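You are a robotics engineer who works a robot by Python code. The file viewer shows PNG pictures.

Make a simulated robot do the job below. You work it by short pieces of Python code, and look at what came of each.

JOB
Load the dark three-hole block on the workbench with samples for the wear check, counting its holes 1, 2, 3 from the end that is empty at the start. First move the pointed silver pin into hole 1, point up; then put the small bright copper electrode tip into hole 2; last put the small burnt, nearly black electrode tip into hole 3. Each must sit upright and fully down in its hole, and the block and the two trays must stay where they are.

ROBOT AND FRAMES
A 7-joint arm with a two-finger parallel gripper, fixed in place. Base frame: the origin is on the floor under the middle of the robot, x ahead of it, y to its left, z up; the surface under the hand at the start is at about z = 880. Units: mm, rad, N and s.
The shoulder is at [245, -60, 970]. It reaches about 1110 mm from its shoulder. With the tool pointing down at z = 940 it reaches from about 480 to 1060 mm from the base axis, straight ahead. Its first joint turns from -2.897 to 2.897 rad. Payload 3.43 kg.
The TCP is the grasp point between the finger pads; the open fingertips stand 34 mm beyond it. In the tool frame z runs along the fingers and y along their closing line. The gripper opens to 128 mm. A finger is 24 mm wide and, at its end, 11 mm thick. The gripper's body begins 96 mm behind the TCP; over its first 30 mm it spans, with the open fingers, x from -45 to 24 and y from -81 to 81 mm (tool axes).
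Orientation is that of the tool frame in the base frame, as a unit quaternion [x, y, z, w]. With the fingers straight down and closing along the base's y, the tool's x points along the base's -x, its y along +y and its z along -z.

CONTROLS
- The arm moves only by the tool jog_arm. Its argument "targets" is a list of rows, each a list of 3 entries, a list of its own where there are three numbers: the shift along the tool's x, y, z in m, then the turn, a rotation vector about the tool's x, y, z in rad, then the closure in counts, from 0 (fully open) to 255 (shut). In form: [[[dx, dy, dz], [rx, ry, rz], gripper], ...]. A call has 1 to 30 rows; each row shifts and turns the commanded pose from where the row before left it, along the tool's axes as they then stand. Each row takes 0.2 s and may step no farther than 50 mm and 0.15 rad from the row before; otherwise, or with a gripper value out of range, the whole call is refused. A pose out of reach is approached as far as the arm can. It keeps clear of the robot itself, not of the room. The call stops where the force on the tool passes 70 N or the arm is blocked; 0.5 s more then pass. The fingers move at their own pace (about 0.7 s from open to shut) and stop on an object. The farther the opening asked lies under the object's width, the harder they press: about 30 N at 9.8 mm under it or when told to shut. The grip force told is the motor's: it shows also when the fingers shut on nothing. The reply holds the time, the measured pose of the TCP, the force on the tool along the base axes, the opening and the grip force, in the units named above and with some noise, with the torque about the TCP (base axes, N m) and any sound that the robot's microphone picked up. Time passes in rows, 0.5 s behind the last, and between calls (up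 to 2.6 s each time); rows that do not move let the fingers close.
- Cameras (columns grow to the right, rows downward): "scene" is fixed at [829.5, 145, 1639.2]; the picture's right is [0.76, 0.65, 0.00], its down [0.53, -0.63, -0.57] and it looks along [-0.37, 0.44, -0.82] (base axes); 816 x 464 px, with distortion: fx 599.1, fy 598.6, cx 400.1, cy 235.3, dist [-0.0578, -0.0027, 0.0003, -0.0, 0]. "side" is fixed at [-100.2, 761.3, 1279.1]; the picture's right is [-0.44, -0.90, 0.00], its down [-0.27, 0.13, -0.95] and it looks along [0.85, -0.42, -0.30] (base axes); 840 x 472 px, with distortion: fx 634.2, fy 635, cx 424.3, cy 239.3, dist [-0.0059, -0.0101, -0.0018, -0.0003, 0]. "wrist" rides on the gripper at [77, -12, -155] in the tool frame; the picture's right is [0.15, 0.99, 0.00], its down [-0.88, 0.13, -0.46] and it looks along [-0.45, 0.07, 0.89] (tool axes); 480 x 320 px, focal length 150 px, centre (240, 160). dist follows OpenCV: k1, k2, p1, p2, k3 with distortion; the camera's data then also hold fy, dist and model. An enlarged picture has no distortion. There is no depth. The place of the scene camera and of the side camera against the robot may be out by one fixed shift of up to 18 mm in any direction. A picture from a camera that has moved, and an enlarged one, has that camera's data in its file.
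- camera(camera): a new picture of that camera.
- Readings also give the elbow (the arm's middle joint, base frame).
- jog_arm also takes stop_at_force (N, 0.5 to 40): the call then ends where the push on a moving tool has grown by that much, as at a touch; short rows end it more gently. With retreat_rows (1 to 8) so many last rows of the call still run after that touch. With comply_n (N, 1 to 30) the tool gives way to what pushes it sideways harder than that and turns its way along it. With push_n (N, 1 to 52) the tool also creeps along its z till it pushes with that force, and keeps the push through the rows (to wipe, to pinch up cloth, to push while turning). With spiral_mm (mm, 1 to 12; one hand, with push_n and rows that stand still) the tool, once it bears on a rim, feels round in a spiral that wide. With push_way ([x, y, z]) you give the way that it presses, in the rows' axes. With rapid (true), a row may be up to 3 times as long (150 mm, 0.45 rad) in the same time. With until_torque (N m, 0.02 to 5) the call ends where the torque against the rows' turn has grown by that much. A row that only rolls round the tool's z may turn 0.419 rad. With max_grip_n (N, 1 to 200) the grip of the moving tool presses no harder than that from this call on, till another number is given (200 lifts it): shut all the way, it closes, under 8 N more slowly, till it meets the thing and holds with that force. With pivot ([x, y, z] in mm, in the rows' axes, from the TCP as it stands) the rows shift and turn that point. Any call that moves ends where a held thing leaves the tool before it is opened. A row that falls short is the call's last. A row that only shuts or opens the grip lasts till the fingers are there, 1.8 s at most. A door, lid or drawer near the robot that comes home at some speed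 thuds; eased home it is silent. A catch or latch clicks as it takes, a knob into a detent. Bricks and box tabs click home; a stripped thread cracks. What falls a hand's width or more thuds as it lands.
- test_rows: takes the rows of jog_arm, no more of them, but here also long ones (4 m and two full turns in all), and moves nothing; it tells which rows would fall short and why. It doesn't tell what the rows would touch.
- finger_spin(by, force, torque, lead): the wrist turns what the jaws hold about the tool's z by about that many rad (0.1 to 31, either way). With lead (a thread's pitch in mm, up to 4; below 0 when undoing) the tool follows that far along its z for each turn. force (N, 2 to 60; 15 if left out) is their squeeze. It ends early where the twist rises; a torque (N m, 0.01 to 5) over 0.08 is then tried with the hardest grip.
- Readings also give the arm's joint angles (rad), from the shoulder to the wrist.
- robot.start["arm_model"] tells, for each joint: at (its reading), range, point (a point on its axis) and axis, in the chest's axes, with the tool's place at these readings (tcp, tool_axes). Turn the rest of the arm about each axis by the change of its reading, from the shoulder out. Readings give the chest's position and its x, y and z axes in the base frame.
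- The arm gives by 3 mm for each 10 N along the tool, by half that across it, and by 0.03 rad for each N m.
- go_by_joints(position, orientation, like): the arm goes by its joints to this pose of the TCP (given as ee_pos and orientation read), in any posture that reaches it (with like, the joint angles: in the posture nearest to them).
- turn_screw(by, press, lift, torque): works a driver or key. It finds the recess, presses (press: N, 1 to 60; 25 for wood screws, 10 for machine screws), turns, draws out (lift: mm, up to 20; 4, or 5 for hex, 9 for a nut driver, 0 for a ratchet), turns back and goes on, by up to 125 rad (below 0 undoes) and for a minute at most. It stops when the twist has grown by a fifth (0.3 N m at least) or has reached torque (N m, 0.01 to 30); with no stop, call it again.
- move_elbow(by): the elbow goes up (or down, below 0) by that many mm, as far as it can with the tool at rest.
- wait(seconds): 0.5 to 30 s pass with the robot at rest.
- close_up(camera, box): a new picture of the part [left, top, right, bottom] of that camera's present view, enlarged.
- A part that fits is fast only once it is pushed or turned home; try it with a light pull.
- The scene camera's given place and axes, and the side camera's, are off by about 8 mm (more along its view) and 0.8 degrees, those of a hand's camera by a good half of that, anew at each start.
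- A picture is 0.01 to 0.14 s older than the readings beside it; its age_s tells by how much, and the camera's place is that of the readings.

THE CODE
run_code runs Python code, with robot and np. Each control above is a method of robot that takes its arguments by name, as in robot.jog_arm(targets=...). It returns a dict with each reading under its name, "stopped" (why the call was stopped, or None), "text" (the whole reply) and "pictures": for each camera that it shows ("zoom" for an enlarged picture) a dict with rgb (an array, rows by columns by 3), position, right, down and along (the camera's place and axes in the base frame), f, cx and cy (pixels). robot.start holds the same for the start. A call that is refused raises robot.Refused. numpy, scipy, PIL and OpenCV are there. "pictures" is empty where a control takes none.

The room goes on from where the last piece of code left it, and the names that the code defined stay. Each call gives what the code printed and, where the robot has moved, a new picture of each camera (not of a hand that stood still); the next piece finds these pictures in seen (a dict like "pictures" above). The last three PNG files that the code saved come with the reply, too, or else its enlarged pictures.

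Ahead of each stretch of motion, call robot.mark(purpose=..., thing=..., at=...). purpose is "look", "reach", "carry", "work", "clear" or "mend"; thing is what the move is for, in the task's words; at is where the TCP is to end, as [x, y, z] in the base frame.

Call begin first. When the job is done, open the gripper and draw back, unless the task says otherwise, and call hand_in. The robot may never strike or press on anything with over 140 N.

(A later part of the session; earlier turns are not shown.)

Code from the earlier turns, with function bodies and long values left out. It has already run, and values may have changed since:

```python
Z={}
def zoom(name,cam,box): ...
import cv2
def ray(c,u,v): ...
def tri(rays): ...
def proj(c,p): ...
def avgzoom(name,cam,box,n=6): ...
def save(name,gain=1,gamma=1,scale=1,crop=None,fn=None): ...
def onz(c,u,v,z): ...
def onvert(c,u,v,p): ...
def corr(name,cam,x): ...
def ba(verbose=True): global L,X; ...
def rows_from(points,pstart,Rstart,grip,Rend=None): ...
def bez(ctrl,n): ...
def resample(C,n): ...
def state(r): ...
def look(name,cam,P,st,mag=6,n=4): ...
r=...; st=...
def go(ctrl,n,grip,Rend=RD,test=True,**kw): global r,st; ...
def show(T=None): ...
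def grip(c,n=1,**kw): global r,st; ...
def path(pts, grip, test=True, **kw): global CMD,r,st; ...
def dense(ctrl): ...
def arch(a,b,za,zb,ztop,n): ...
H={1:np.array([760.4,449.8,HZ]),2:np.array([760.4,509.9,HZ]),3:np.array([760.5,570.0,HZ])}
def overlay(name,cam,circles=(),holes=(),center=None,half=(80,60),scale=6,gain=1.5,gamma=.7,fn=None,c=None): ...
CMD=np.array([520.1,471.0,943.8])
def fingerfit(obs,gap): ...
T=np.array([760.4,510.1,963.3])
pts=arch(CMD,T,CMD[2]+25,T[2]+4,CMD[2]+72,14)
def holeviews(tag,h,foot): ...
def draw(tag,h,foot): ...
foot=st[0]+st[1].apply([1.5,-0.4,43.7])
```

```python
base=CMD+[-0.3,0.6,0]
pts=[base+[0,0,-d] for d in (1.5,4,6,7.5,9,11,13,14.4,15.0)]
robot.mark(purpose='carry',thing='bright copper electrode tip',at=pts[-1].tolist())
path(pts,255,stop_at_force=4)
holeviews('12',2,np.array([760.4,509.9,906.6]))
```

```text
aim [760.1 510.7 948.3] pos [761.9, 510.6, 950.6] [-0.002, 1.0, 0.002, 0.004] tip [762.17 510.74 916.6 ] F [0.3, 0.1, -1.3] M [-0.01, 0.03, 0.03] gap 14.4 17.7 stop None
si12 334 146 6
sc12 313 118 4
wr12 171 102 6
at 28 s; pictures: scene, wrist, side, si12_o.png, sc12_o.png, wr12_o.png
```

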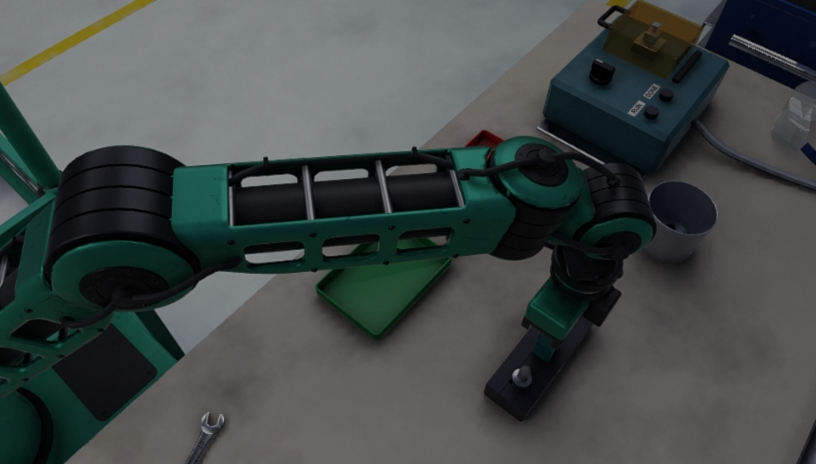

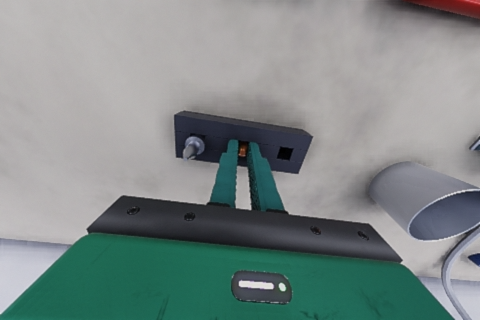

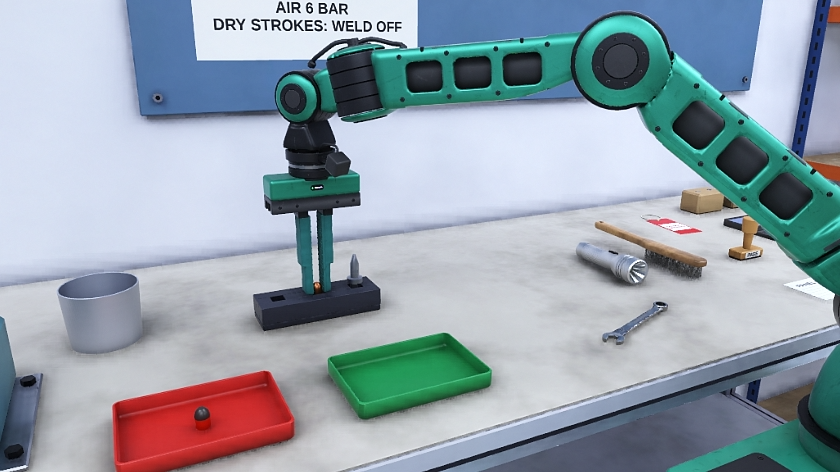

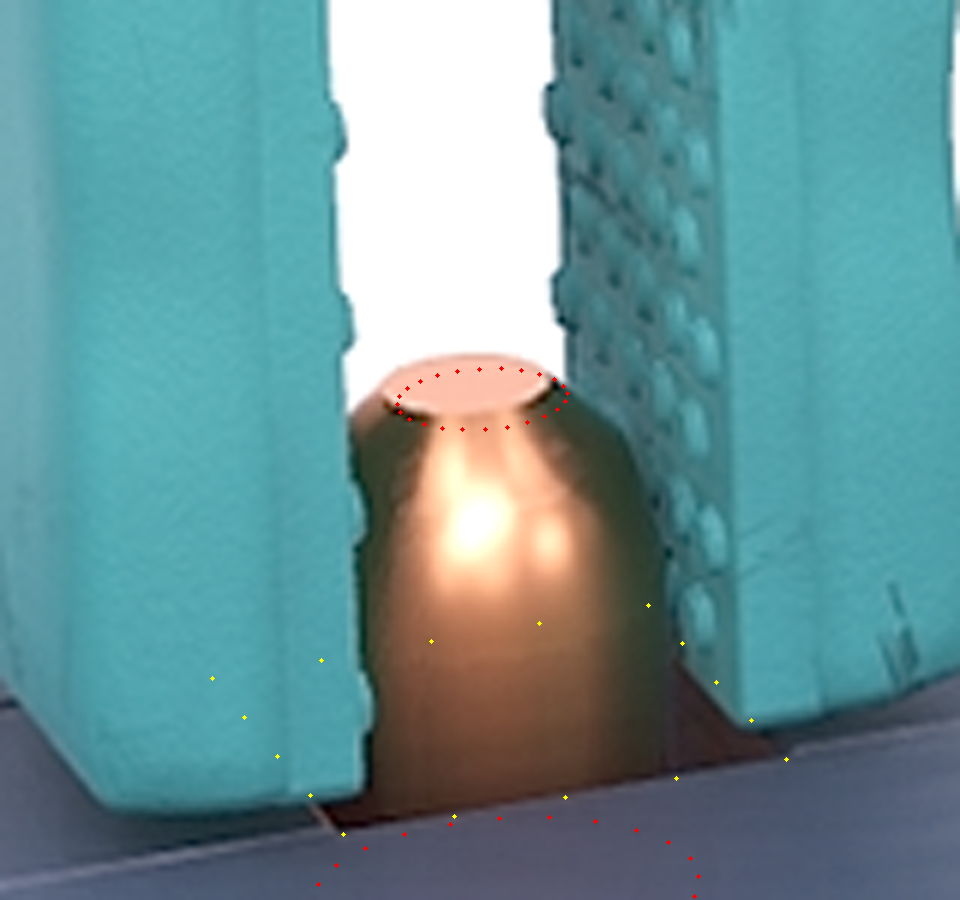

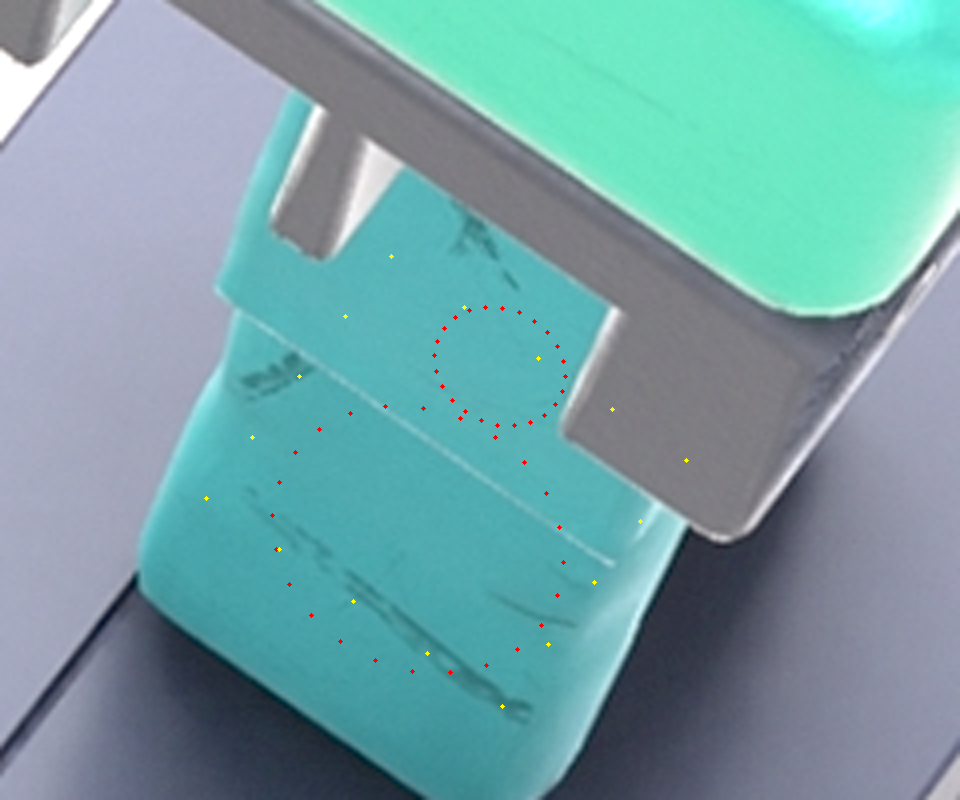

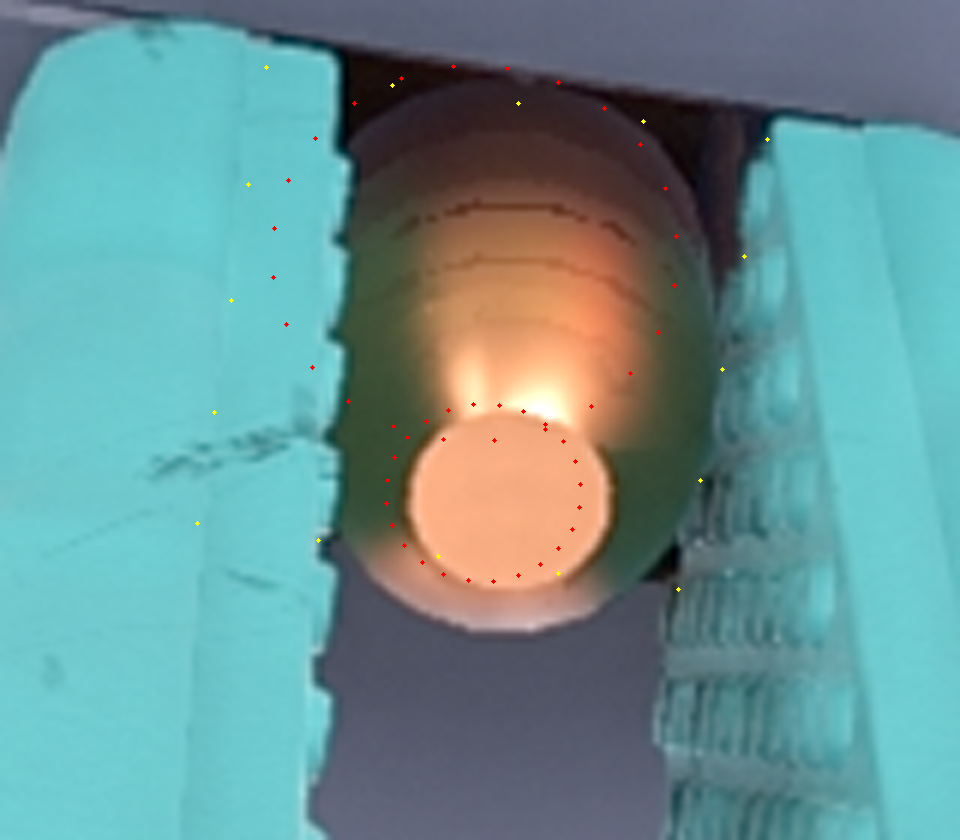

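```python
robot.mark(purpose='clear',thing='bright copper electrode tip',at=st[0].tolist())
grip(195)
holeviews('13',2,np.array([760.4,509.9,890.4]))
```

```text
aim None pos [762.0, 511.4, 951.1] [-0.002, 1.0, 0.002, 0.002] tip [762.14 511.54 917.1 ] F [-0.6, -0.1, -0.5] M [-0.02, -0.02, 0.0] gap 29.5 0.1 stop None
   mean force: [0.18, 0.19, -0.17]
si13 334 146 6
sc13 313 118 4
wr13 171 98 6
at 29 s; pictures: scene, wrist, side, si13_o.png, sc13_o.png, wr13_o.png
```

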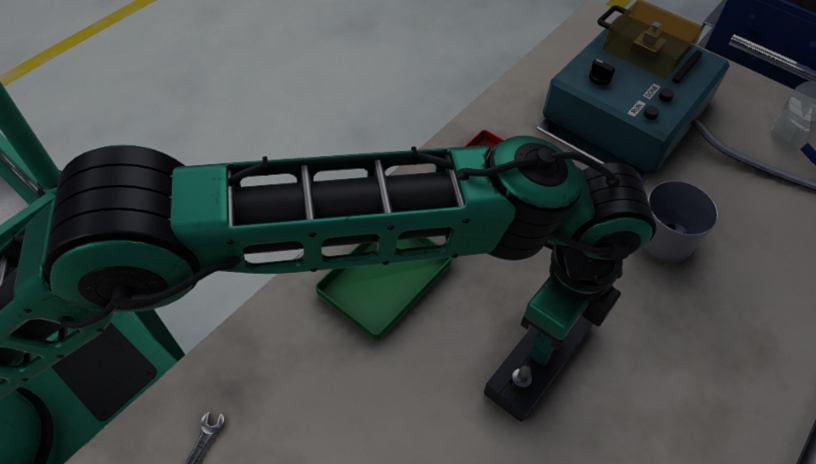

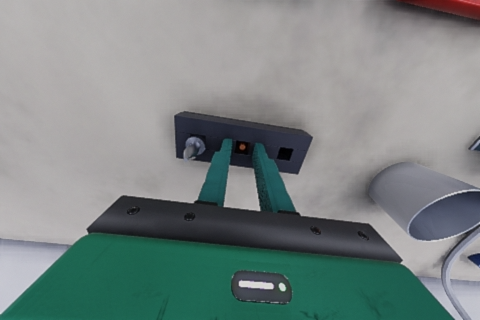

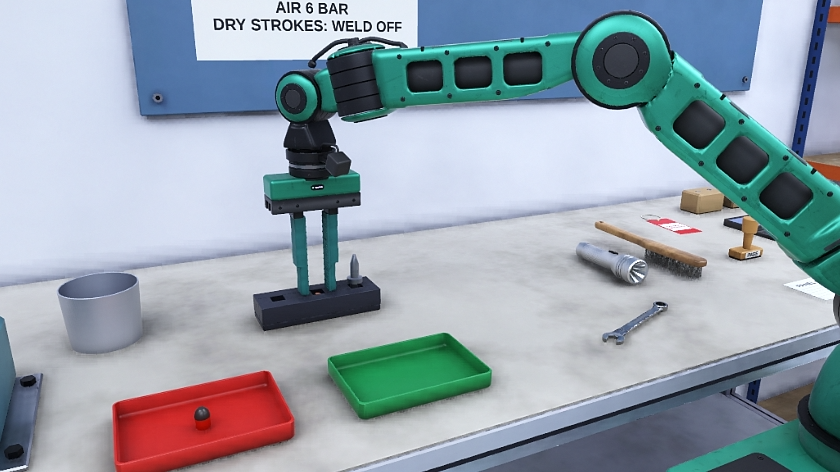

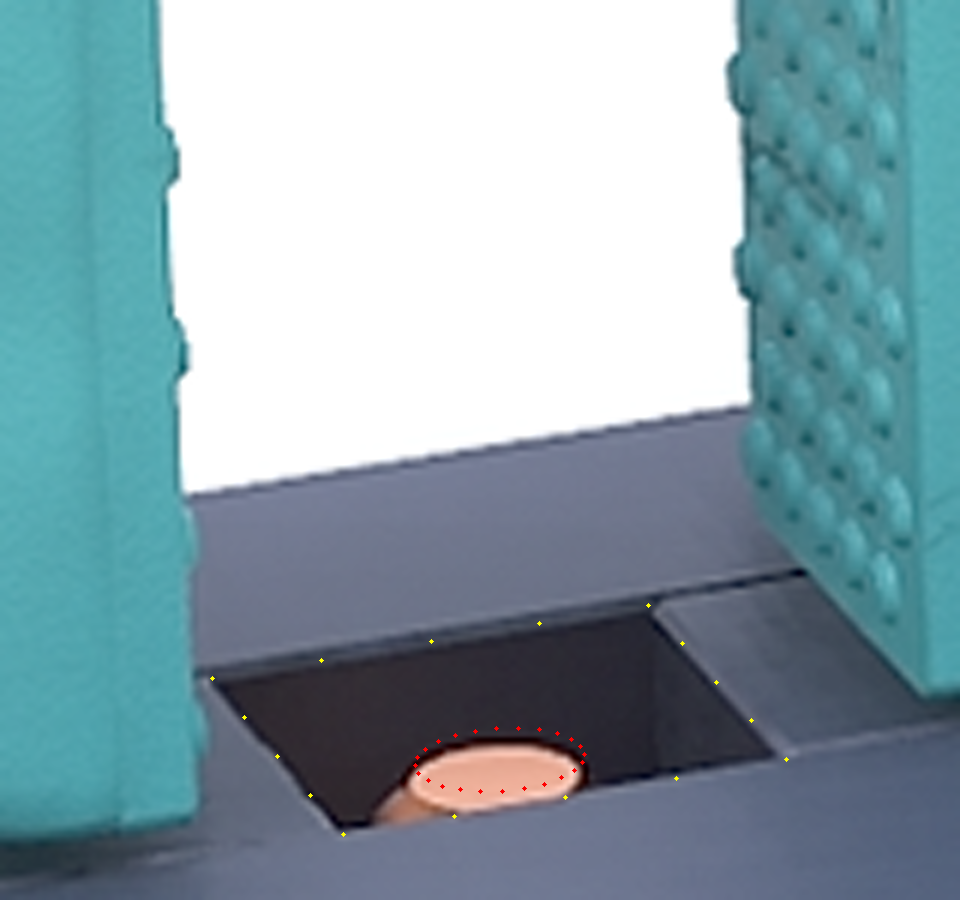

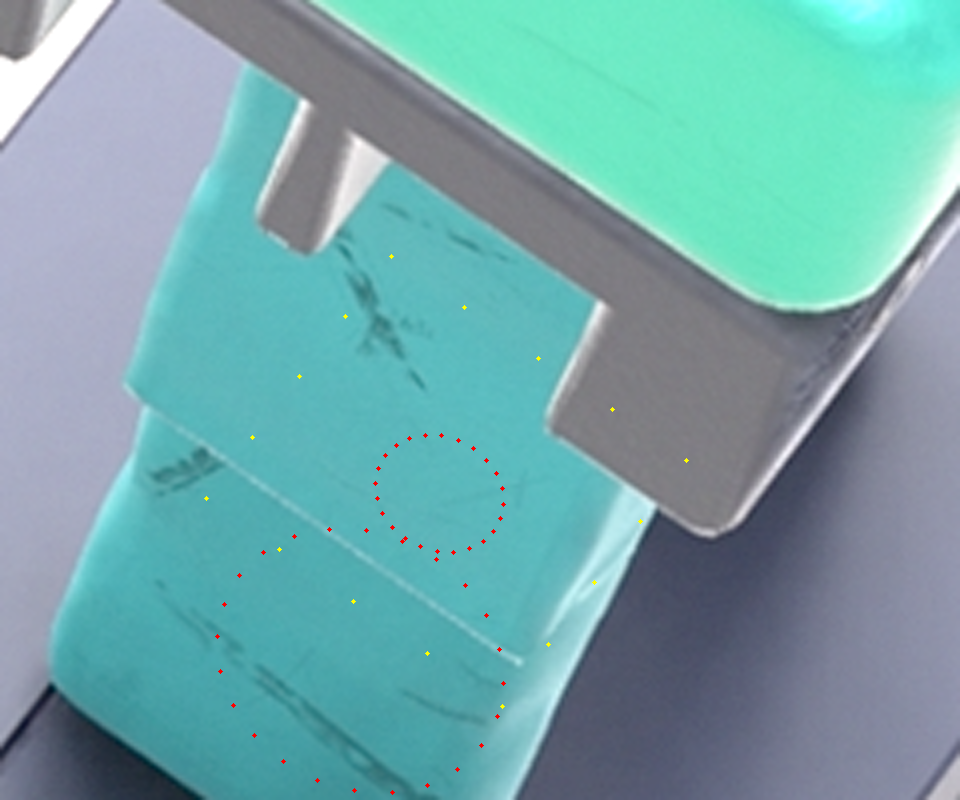

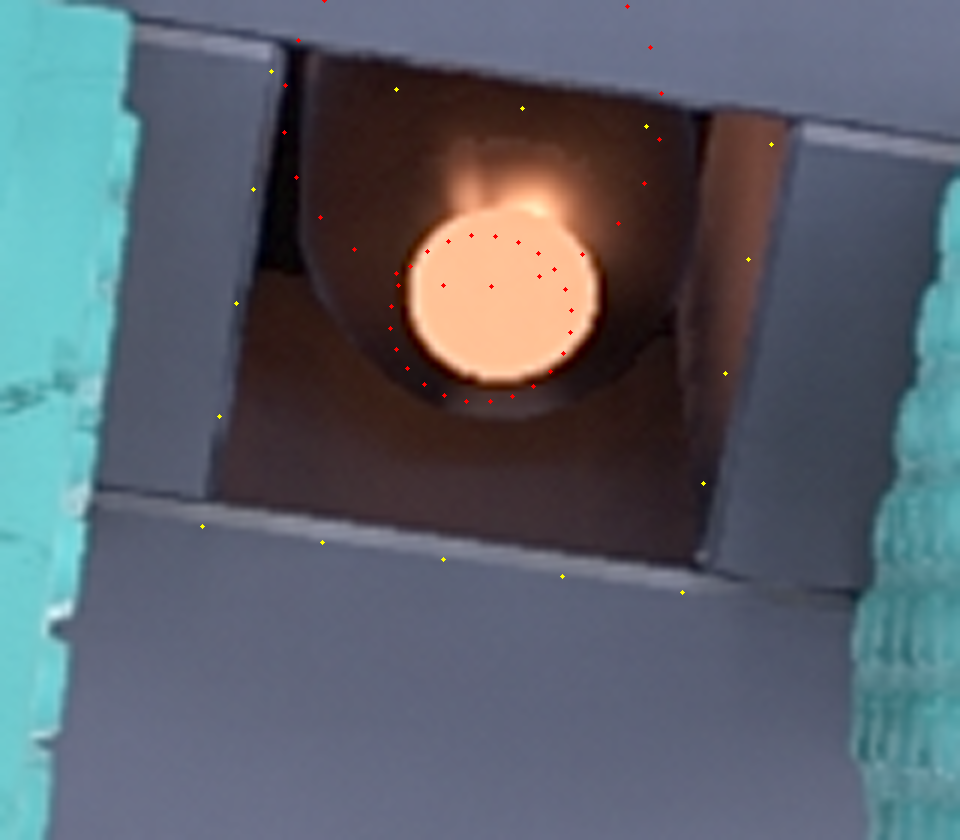

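```python
c0=robot.start['pictures']['scene']
print('cup',onz(c0,668,238,885),'machine',onz(c0,540,127,885),onz(c0,638,181,885))
zoom('si_bk2','side',[132,380,272,459])
d=np.abs(cv2.GaussianBlur(Z['si_bk2']['rgb'].astype(float)-Z['si_bk']['rgb'],(0,0),3))[140:320,350:500].max();print('change',d)
assert d<40
CMD=np.array([761.6,510.6,950.2])
T=np.array([520.7,710.3,946.5])
pts=arch(CMD,T,CMD[2]+12,T[2]+6,CMD[2]+62,15)
robot.mark(purpose='reach',thing='burnt black electrode tip',at=T.tolist())
path(pts,195)
look('si_14','side',[520,710,905],st);save('si_14',1.2,.8)
look('sc_14','scene',[520,710,905],st);save('sc_14',1.5,.7)
look('wr14','wrist',[520,710,905],st,5);save('wr14',1.1,.8,2)
```

```text
cup [808.99 809.23 885.  ] machine [527.15 882.12 885.  ] [718.85 883.   885.  ]
si_bk2 (475, 840, 3) 3769.4 1745.1 -837.1
change 7.45499851743189
aim [520.7 710.3 946.5] pos [520.3, 712.1, 945.5] [-0.002, 1.0, 0.002, 0.002] tip [520.44 712.24 911.5 ] F [-0.1, 0.9, 0.2] M [-0.01, 0.0, -0.01] gap 29.5 0.0 stop None
at 32 s; pictures: scene, wrist, side, si_14.png, sc_14.png, wr14.png
```

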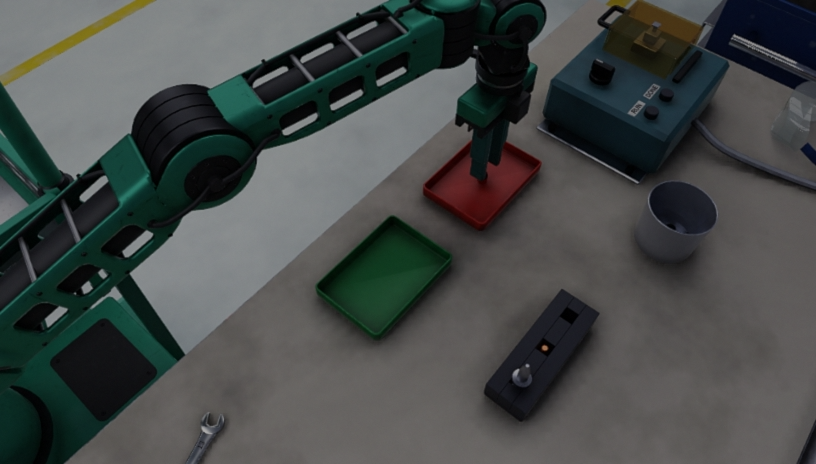

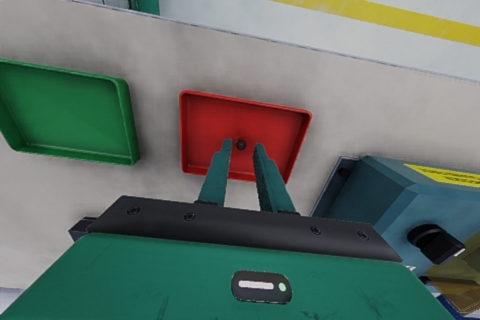

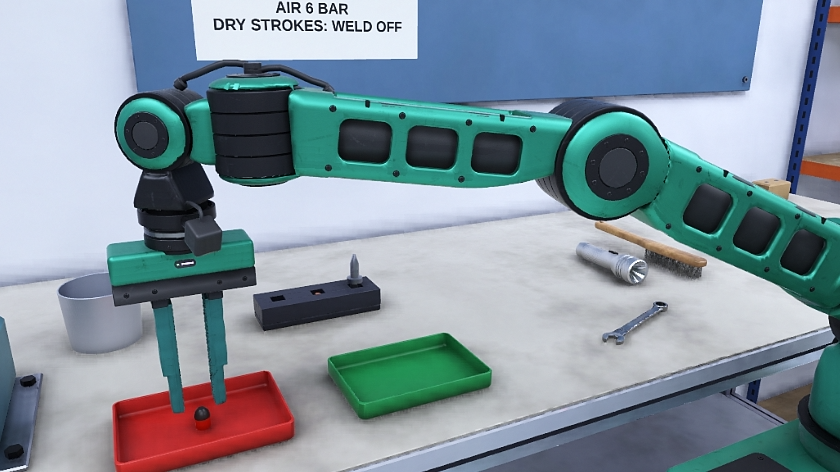

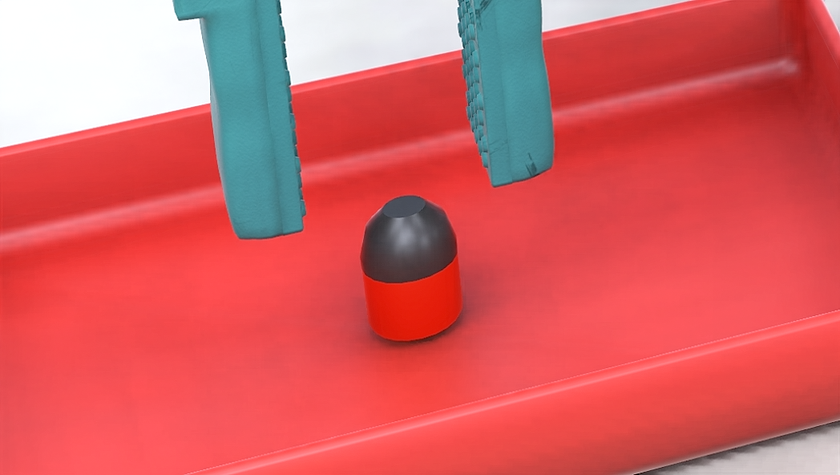

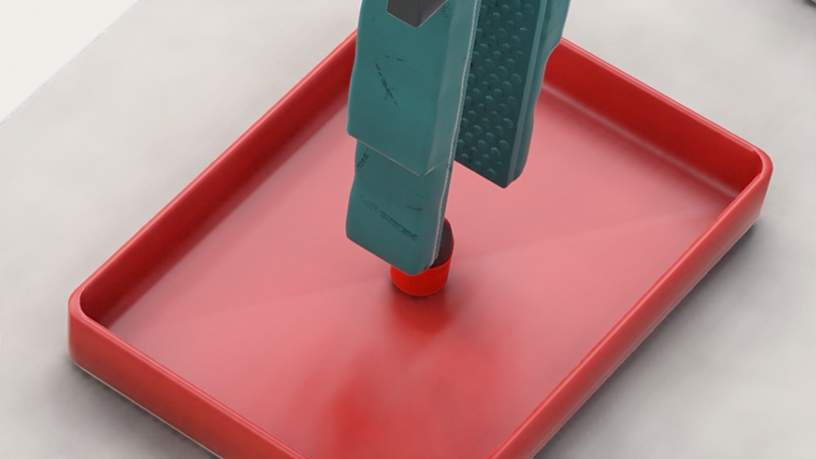

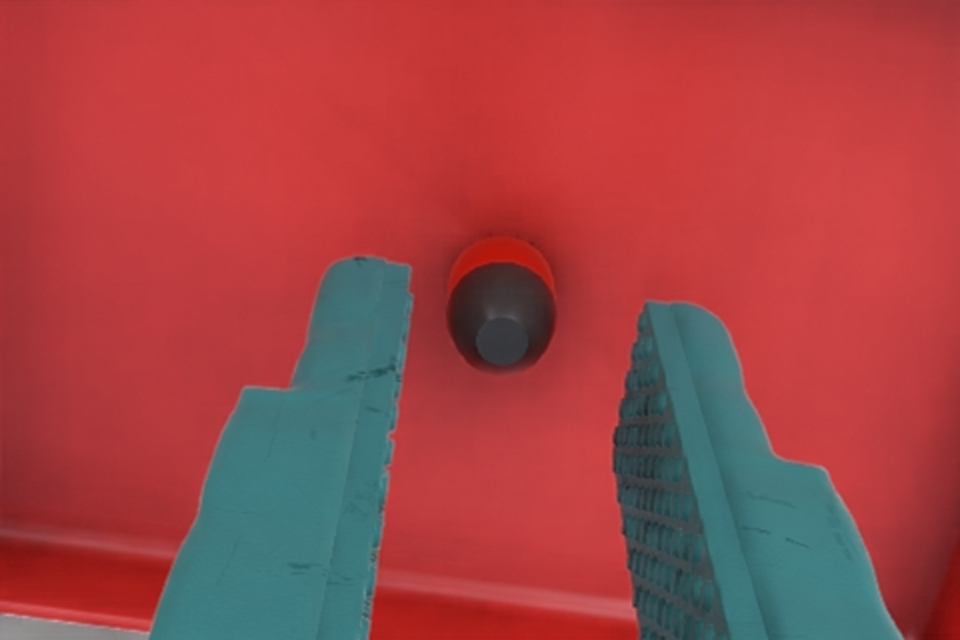

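```python
ff,e=fingerfit([('si_14','side',-1,1,303,231),('si_14','side',-1,-1,493,187),('sc_14','scene',1,1,504,189)],29.5);print(ff,e)
print(onz(corr('si_14','side',X),404,206.5,905.75),onz(corr('wr14','wrist',X),251,171,905.75))
overlay('si_14','side',[(np.r_[L['bk_top'][:2],z],8) for z in(883.6,897.5)],[],L['bk_top']-[0,0,11],half=(70,85),scale=5,gain=1.2)
```

```text
[520.66 712.48 912.35] [0.05, 0.18, 0.23]
[520.72 710.83 905.75] [520.58 709.87 905.75]
si_14 341 175 5
at 32 s; pictures: si_14_o.png
```

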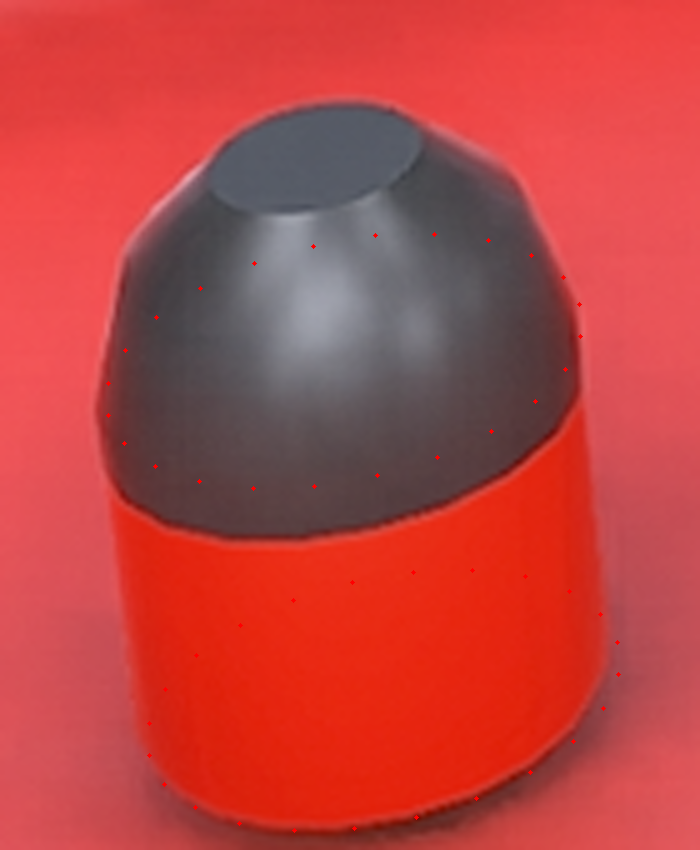

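```python
T=CMD+[0,-1.7,-20.2]
robot.mark(purpose='reach',thing='burnt black electrode tip',at=[520.6,710.5,925.8])
path(bez([CMD,np.r_[T[:2],CMD[2]-4],T],4),195,stop_at_force=5)
if not r['stopped'] and np.linalg.norm(st[0]-[520.6,710.5,926])<2.5:
    grip(255,max_grip_n=20)
look('si_15','side',[520,710,900],st);save('si_15',1.2,.8)
look('sc_15','scene',[520,710,900],st);save('sc_15',1.5,.7)
look('wr15','wrist',[520,710,900],st,5);save('wr15',1.1,.8,2)
```

```text
aim [520.7 708.6 926.3] pos [518.7, 711.0, 924.7] [-0.002, 1.0, 0.002, 0.002] tip [518.84 711.14 890.7 ] F [0.4, 0.4, -0.4] M [-0.01, -0.06, 0.01] gap 29.5 0.0 stop None
aim None pos [519.5, 709.5, 926.0] [-0.003, 1.0, 0.002, 0.001] tip [519.57 709.64 892.  ] F [-0.3, 0.6, 1.6] M [0.01, 0.01, -0.02] gap 14.6 18.9 stop None
   mean force: [-0.25, 0.07, 0.73]
at 35 s; pictures: scene, wrist, side, si_15.png, sc_15.png, wr15.png
```

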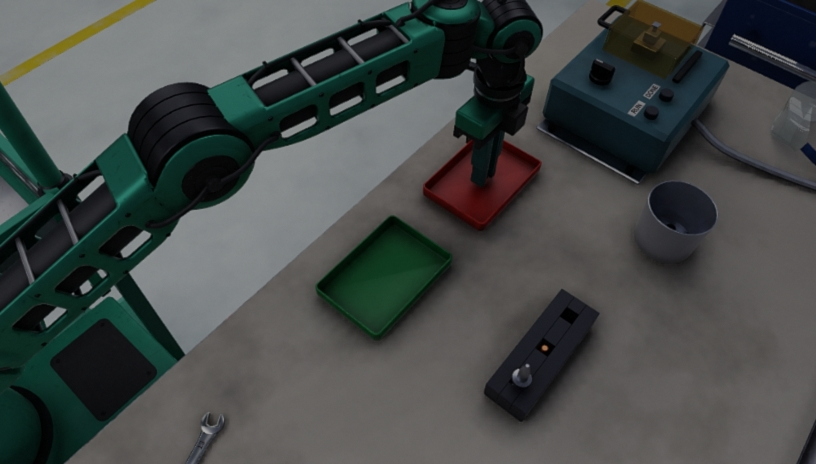

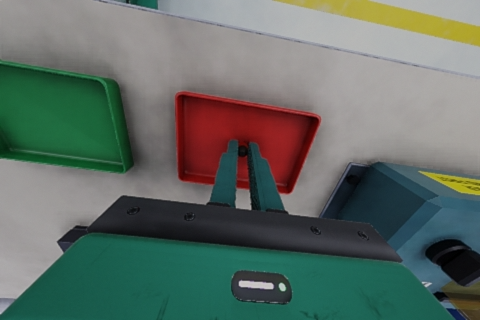

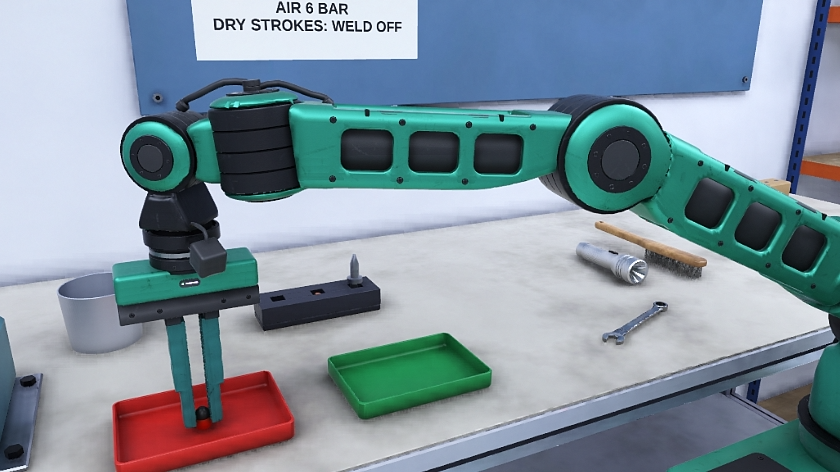

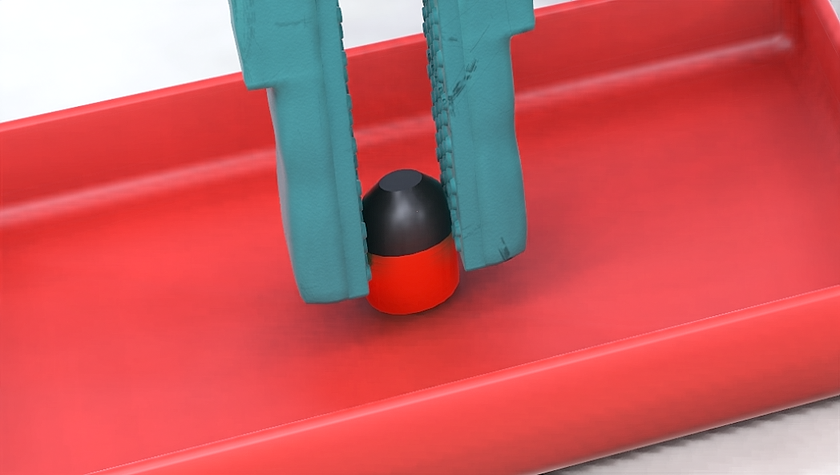

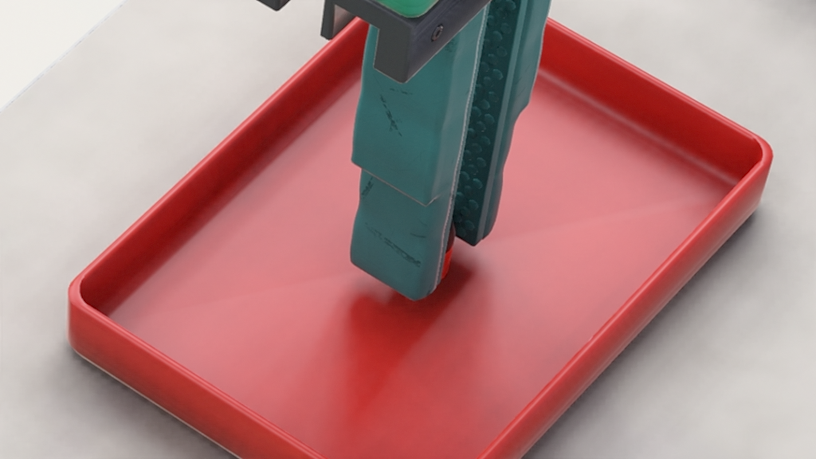

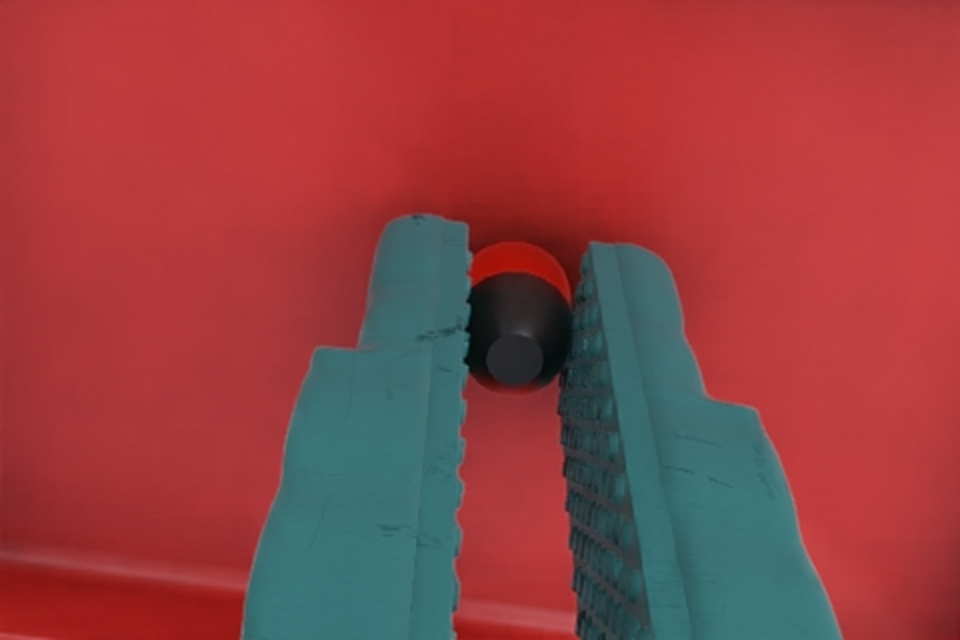

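```python
ff,e=fingerfit([('si_15','side',-1,1,368,294),('si_15','side',-1,-1,465,270),('sc_15','scene',1,1,474,246)],14.6);print(ff,e)
foot0=np.array([520.7,711.0,883.7])
T=CMD+(H[3]+[0,0,6.5]-foot0)
pts=arch(CMD,T,CMD[2]+25,T[2]+4,CMD[2]+72,15)
robot.mark(purpose='carry',thing='burnt black electrode tip',at=T.tolist())
path(pts,255)
holeviews('16',3,H[3]+[0,0,6.5])
```

```text
[520.64 710.45 892.37] [0.11, 0.34, 0.27]
aim [760.5 567.6 963.4] pos [759.2, 568.7, 964.1] [-0.002, 1.0, 0.002, 0.001] tip [759.27 568.84 930.1 ] F [1.1, -0.2, 0.7] M [0.01, 0.01, 0.05] gap 14.6 18.7 stop None
si16 329 142 6
sc16 309 119 4
wr16 173 102 6
at 39 s; pictures: scene, wrist, side, si16_o.png, sc16_o.png, wr16_o.png
```

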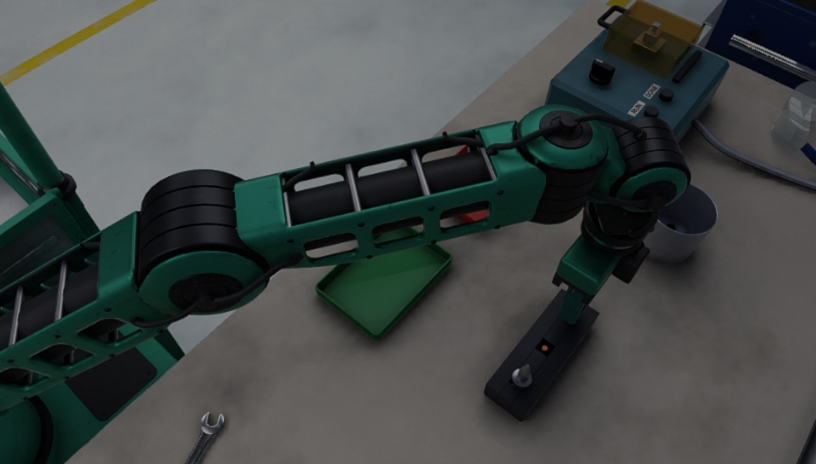

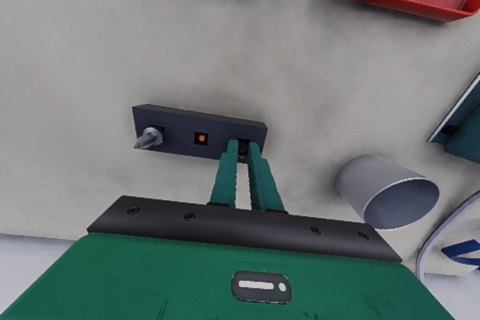

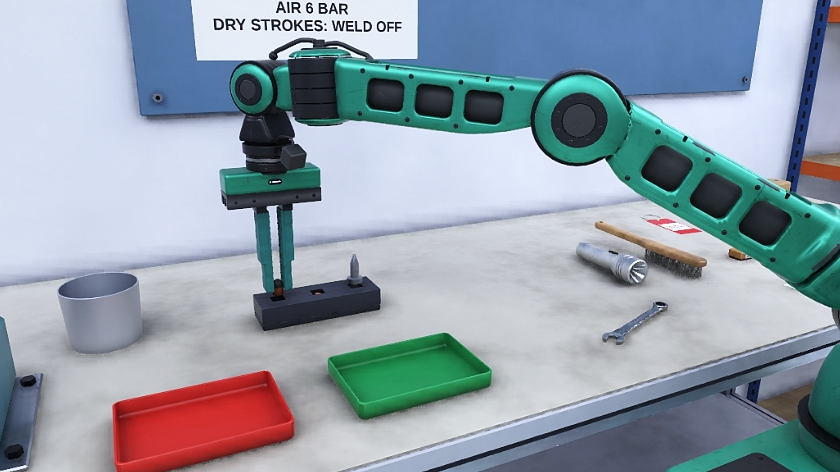

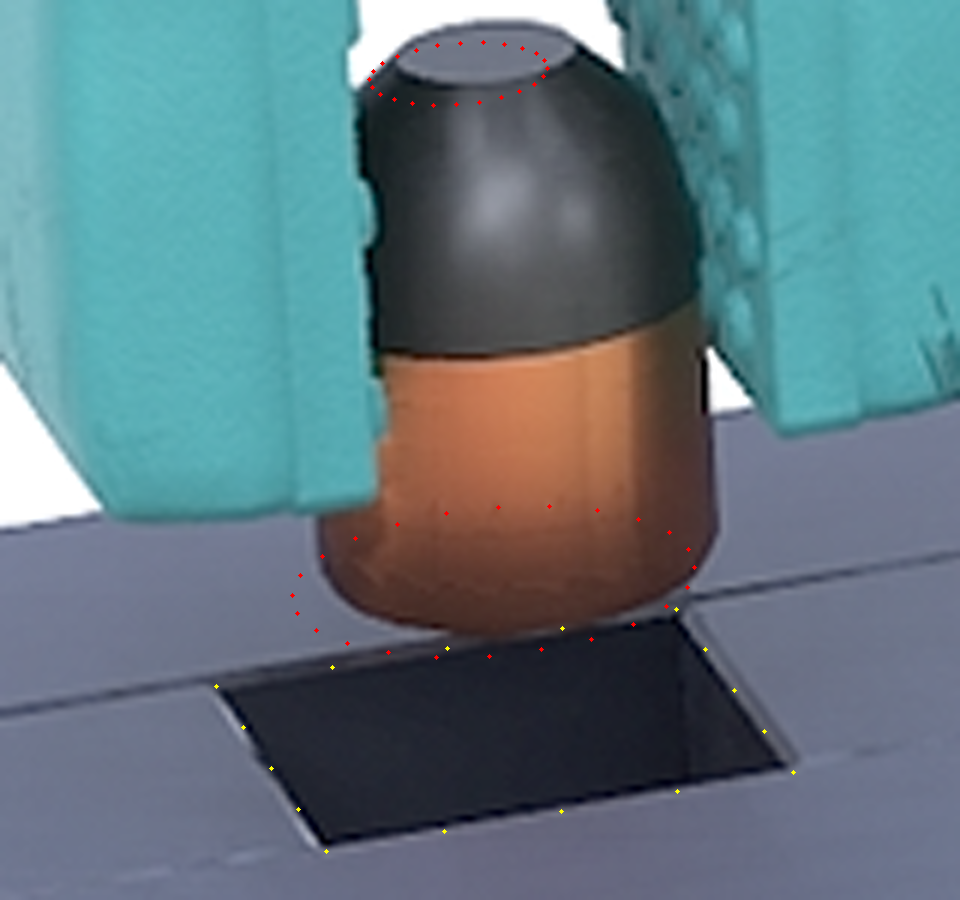

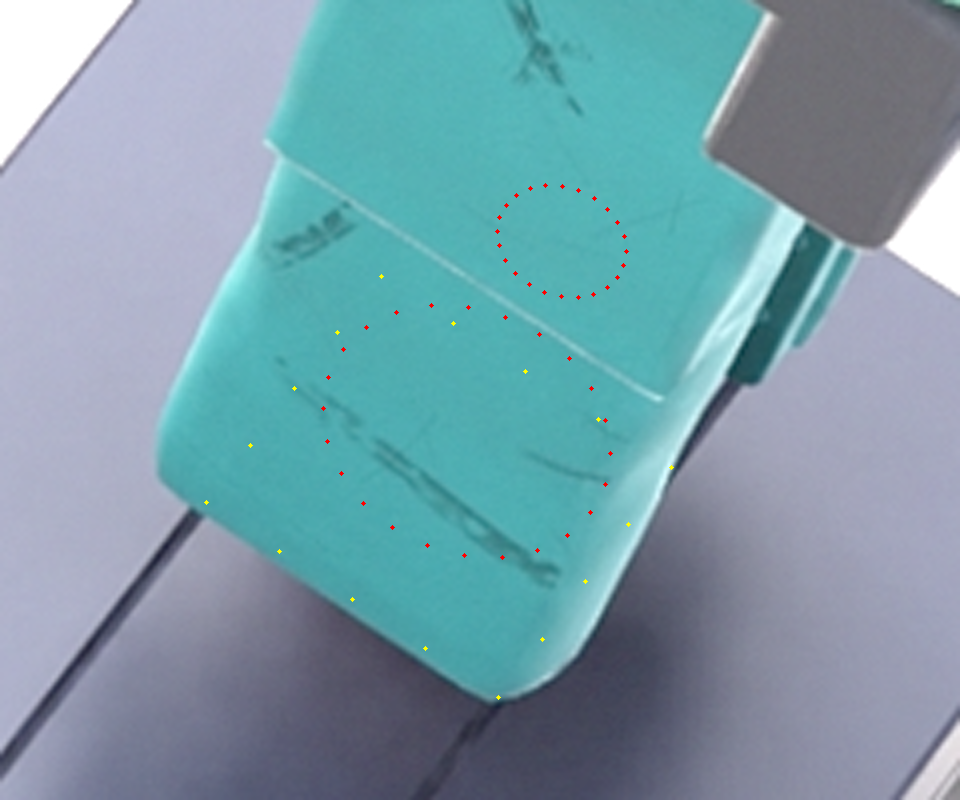

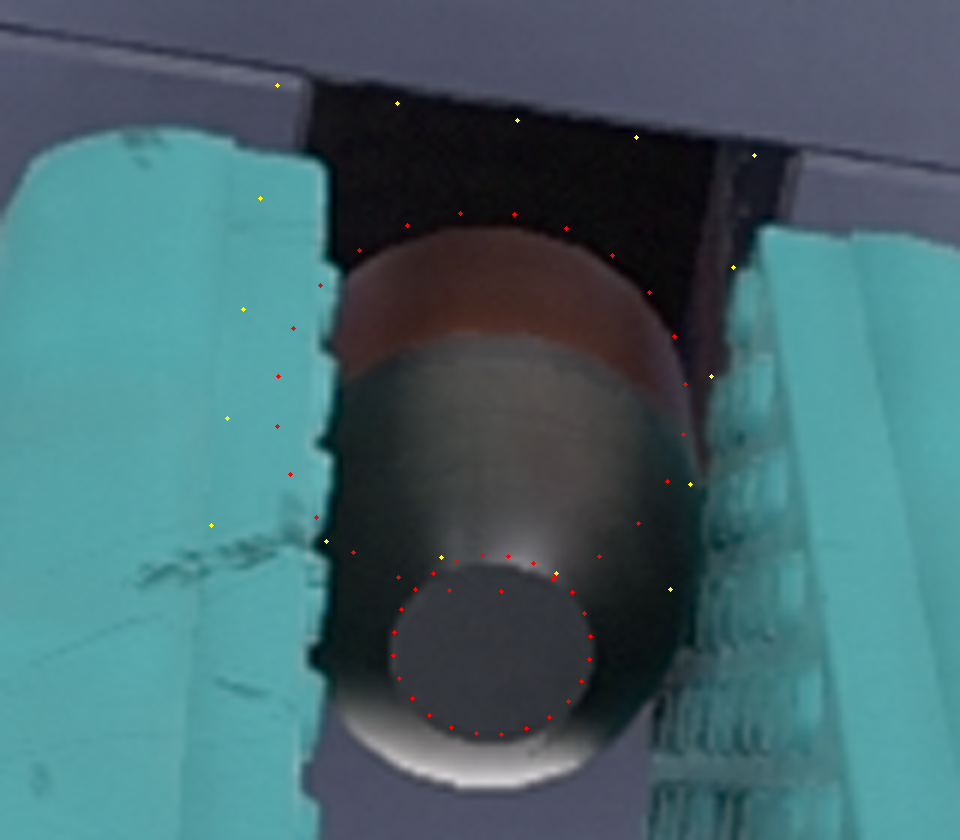

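```python
base=CMD+[-1.0,1.2,0]
pts=[base+[0,0,-d] for d in (1.2,3.5,5.5,7,8.5,10.5,12.4,13.6,14.2)]
robot.mark(purpose='carry',thing='burnt black electrode tip',at=pts[-1].tolist())
path(pts,255,stop_at_force=4)
holeviews('17',3,np.r_[H[3][:2],906.9])
```

```text
aim [759.5 568.8 949.2] pos [757.8, 570.0, 950.2] [-0.002, 1.0, 0.002, 0.001] tip [757.87 570.14 916.2 ] F [0.1, -0.2, -1.2] M [-0.03, -0.01, 0.02] gap 14.6 19.1 stop None
si17 329 142 6
sc17 309 119 4
wr17 172 102 6
at 41 s; pictures: scene, wrist, side, si17_o.png, sc17_o.png, wr17_o.png
```

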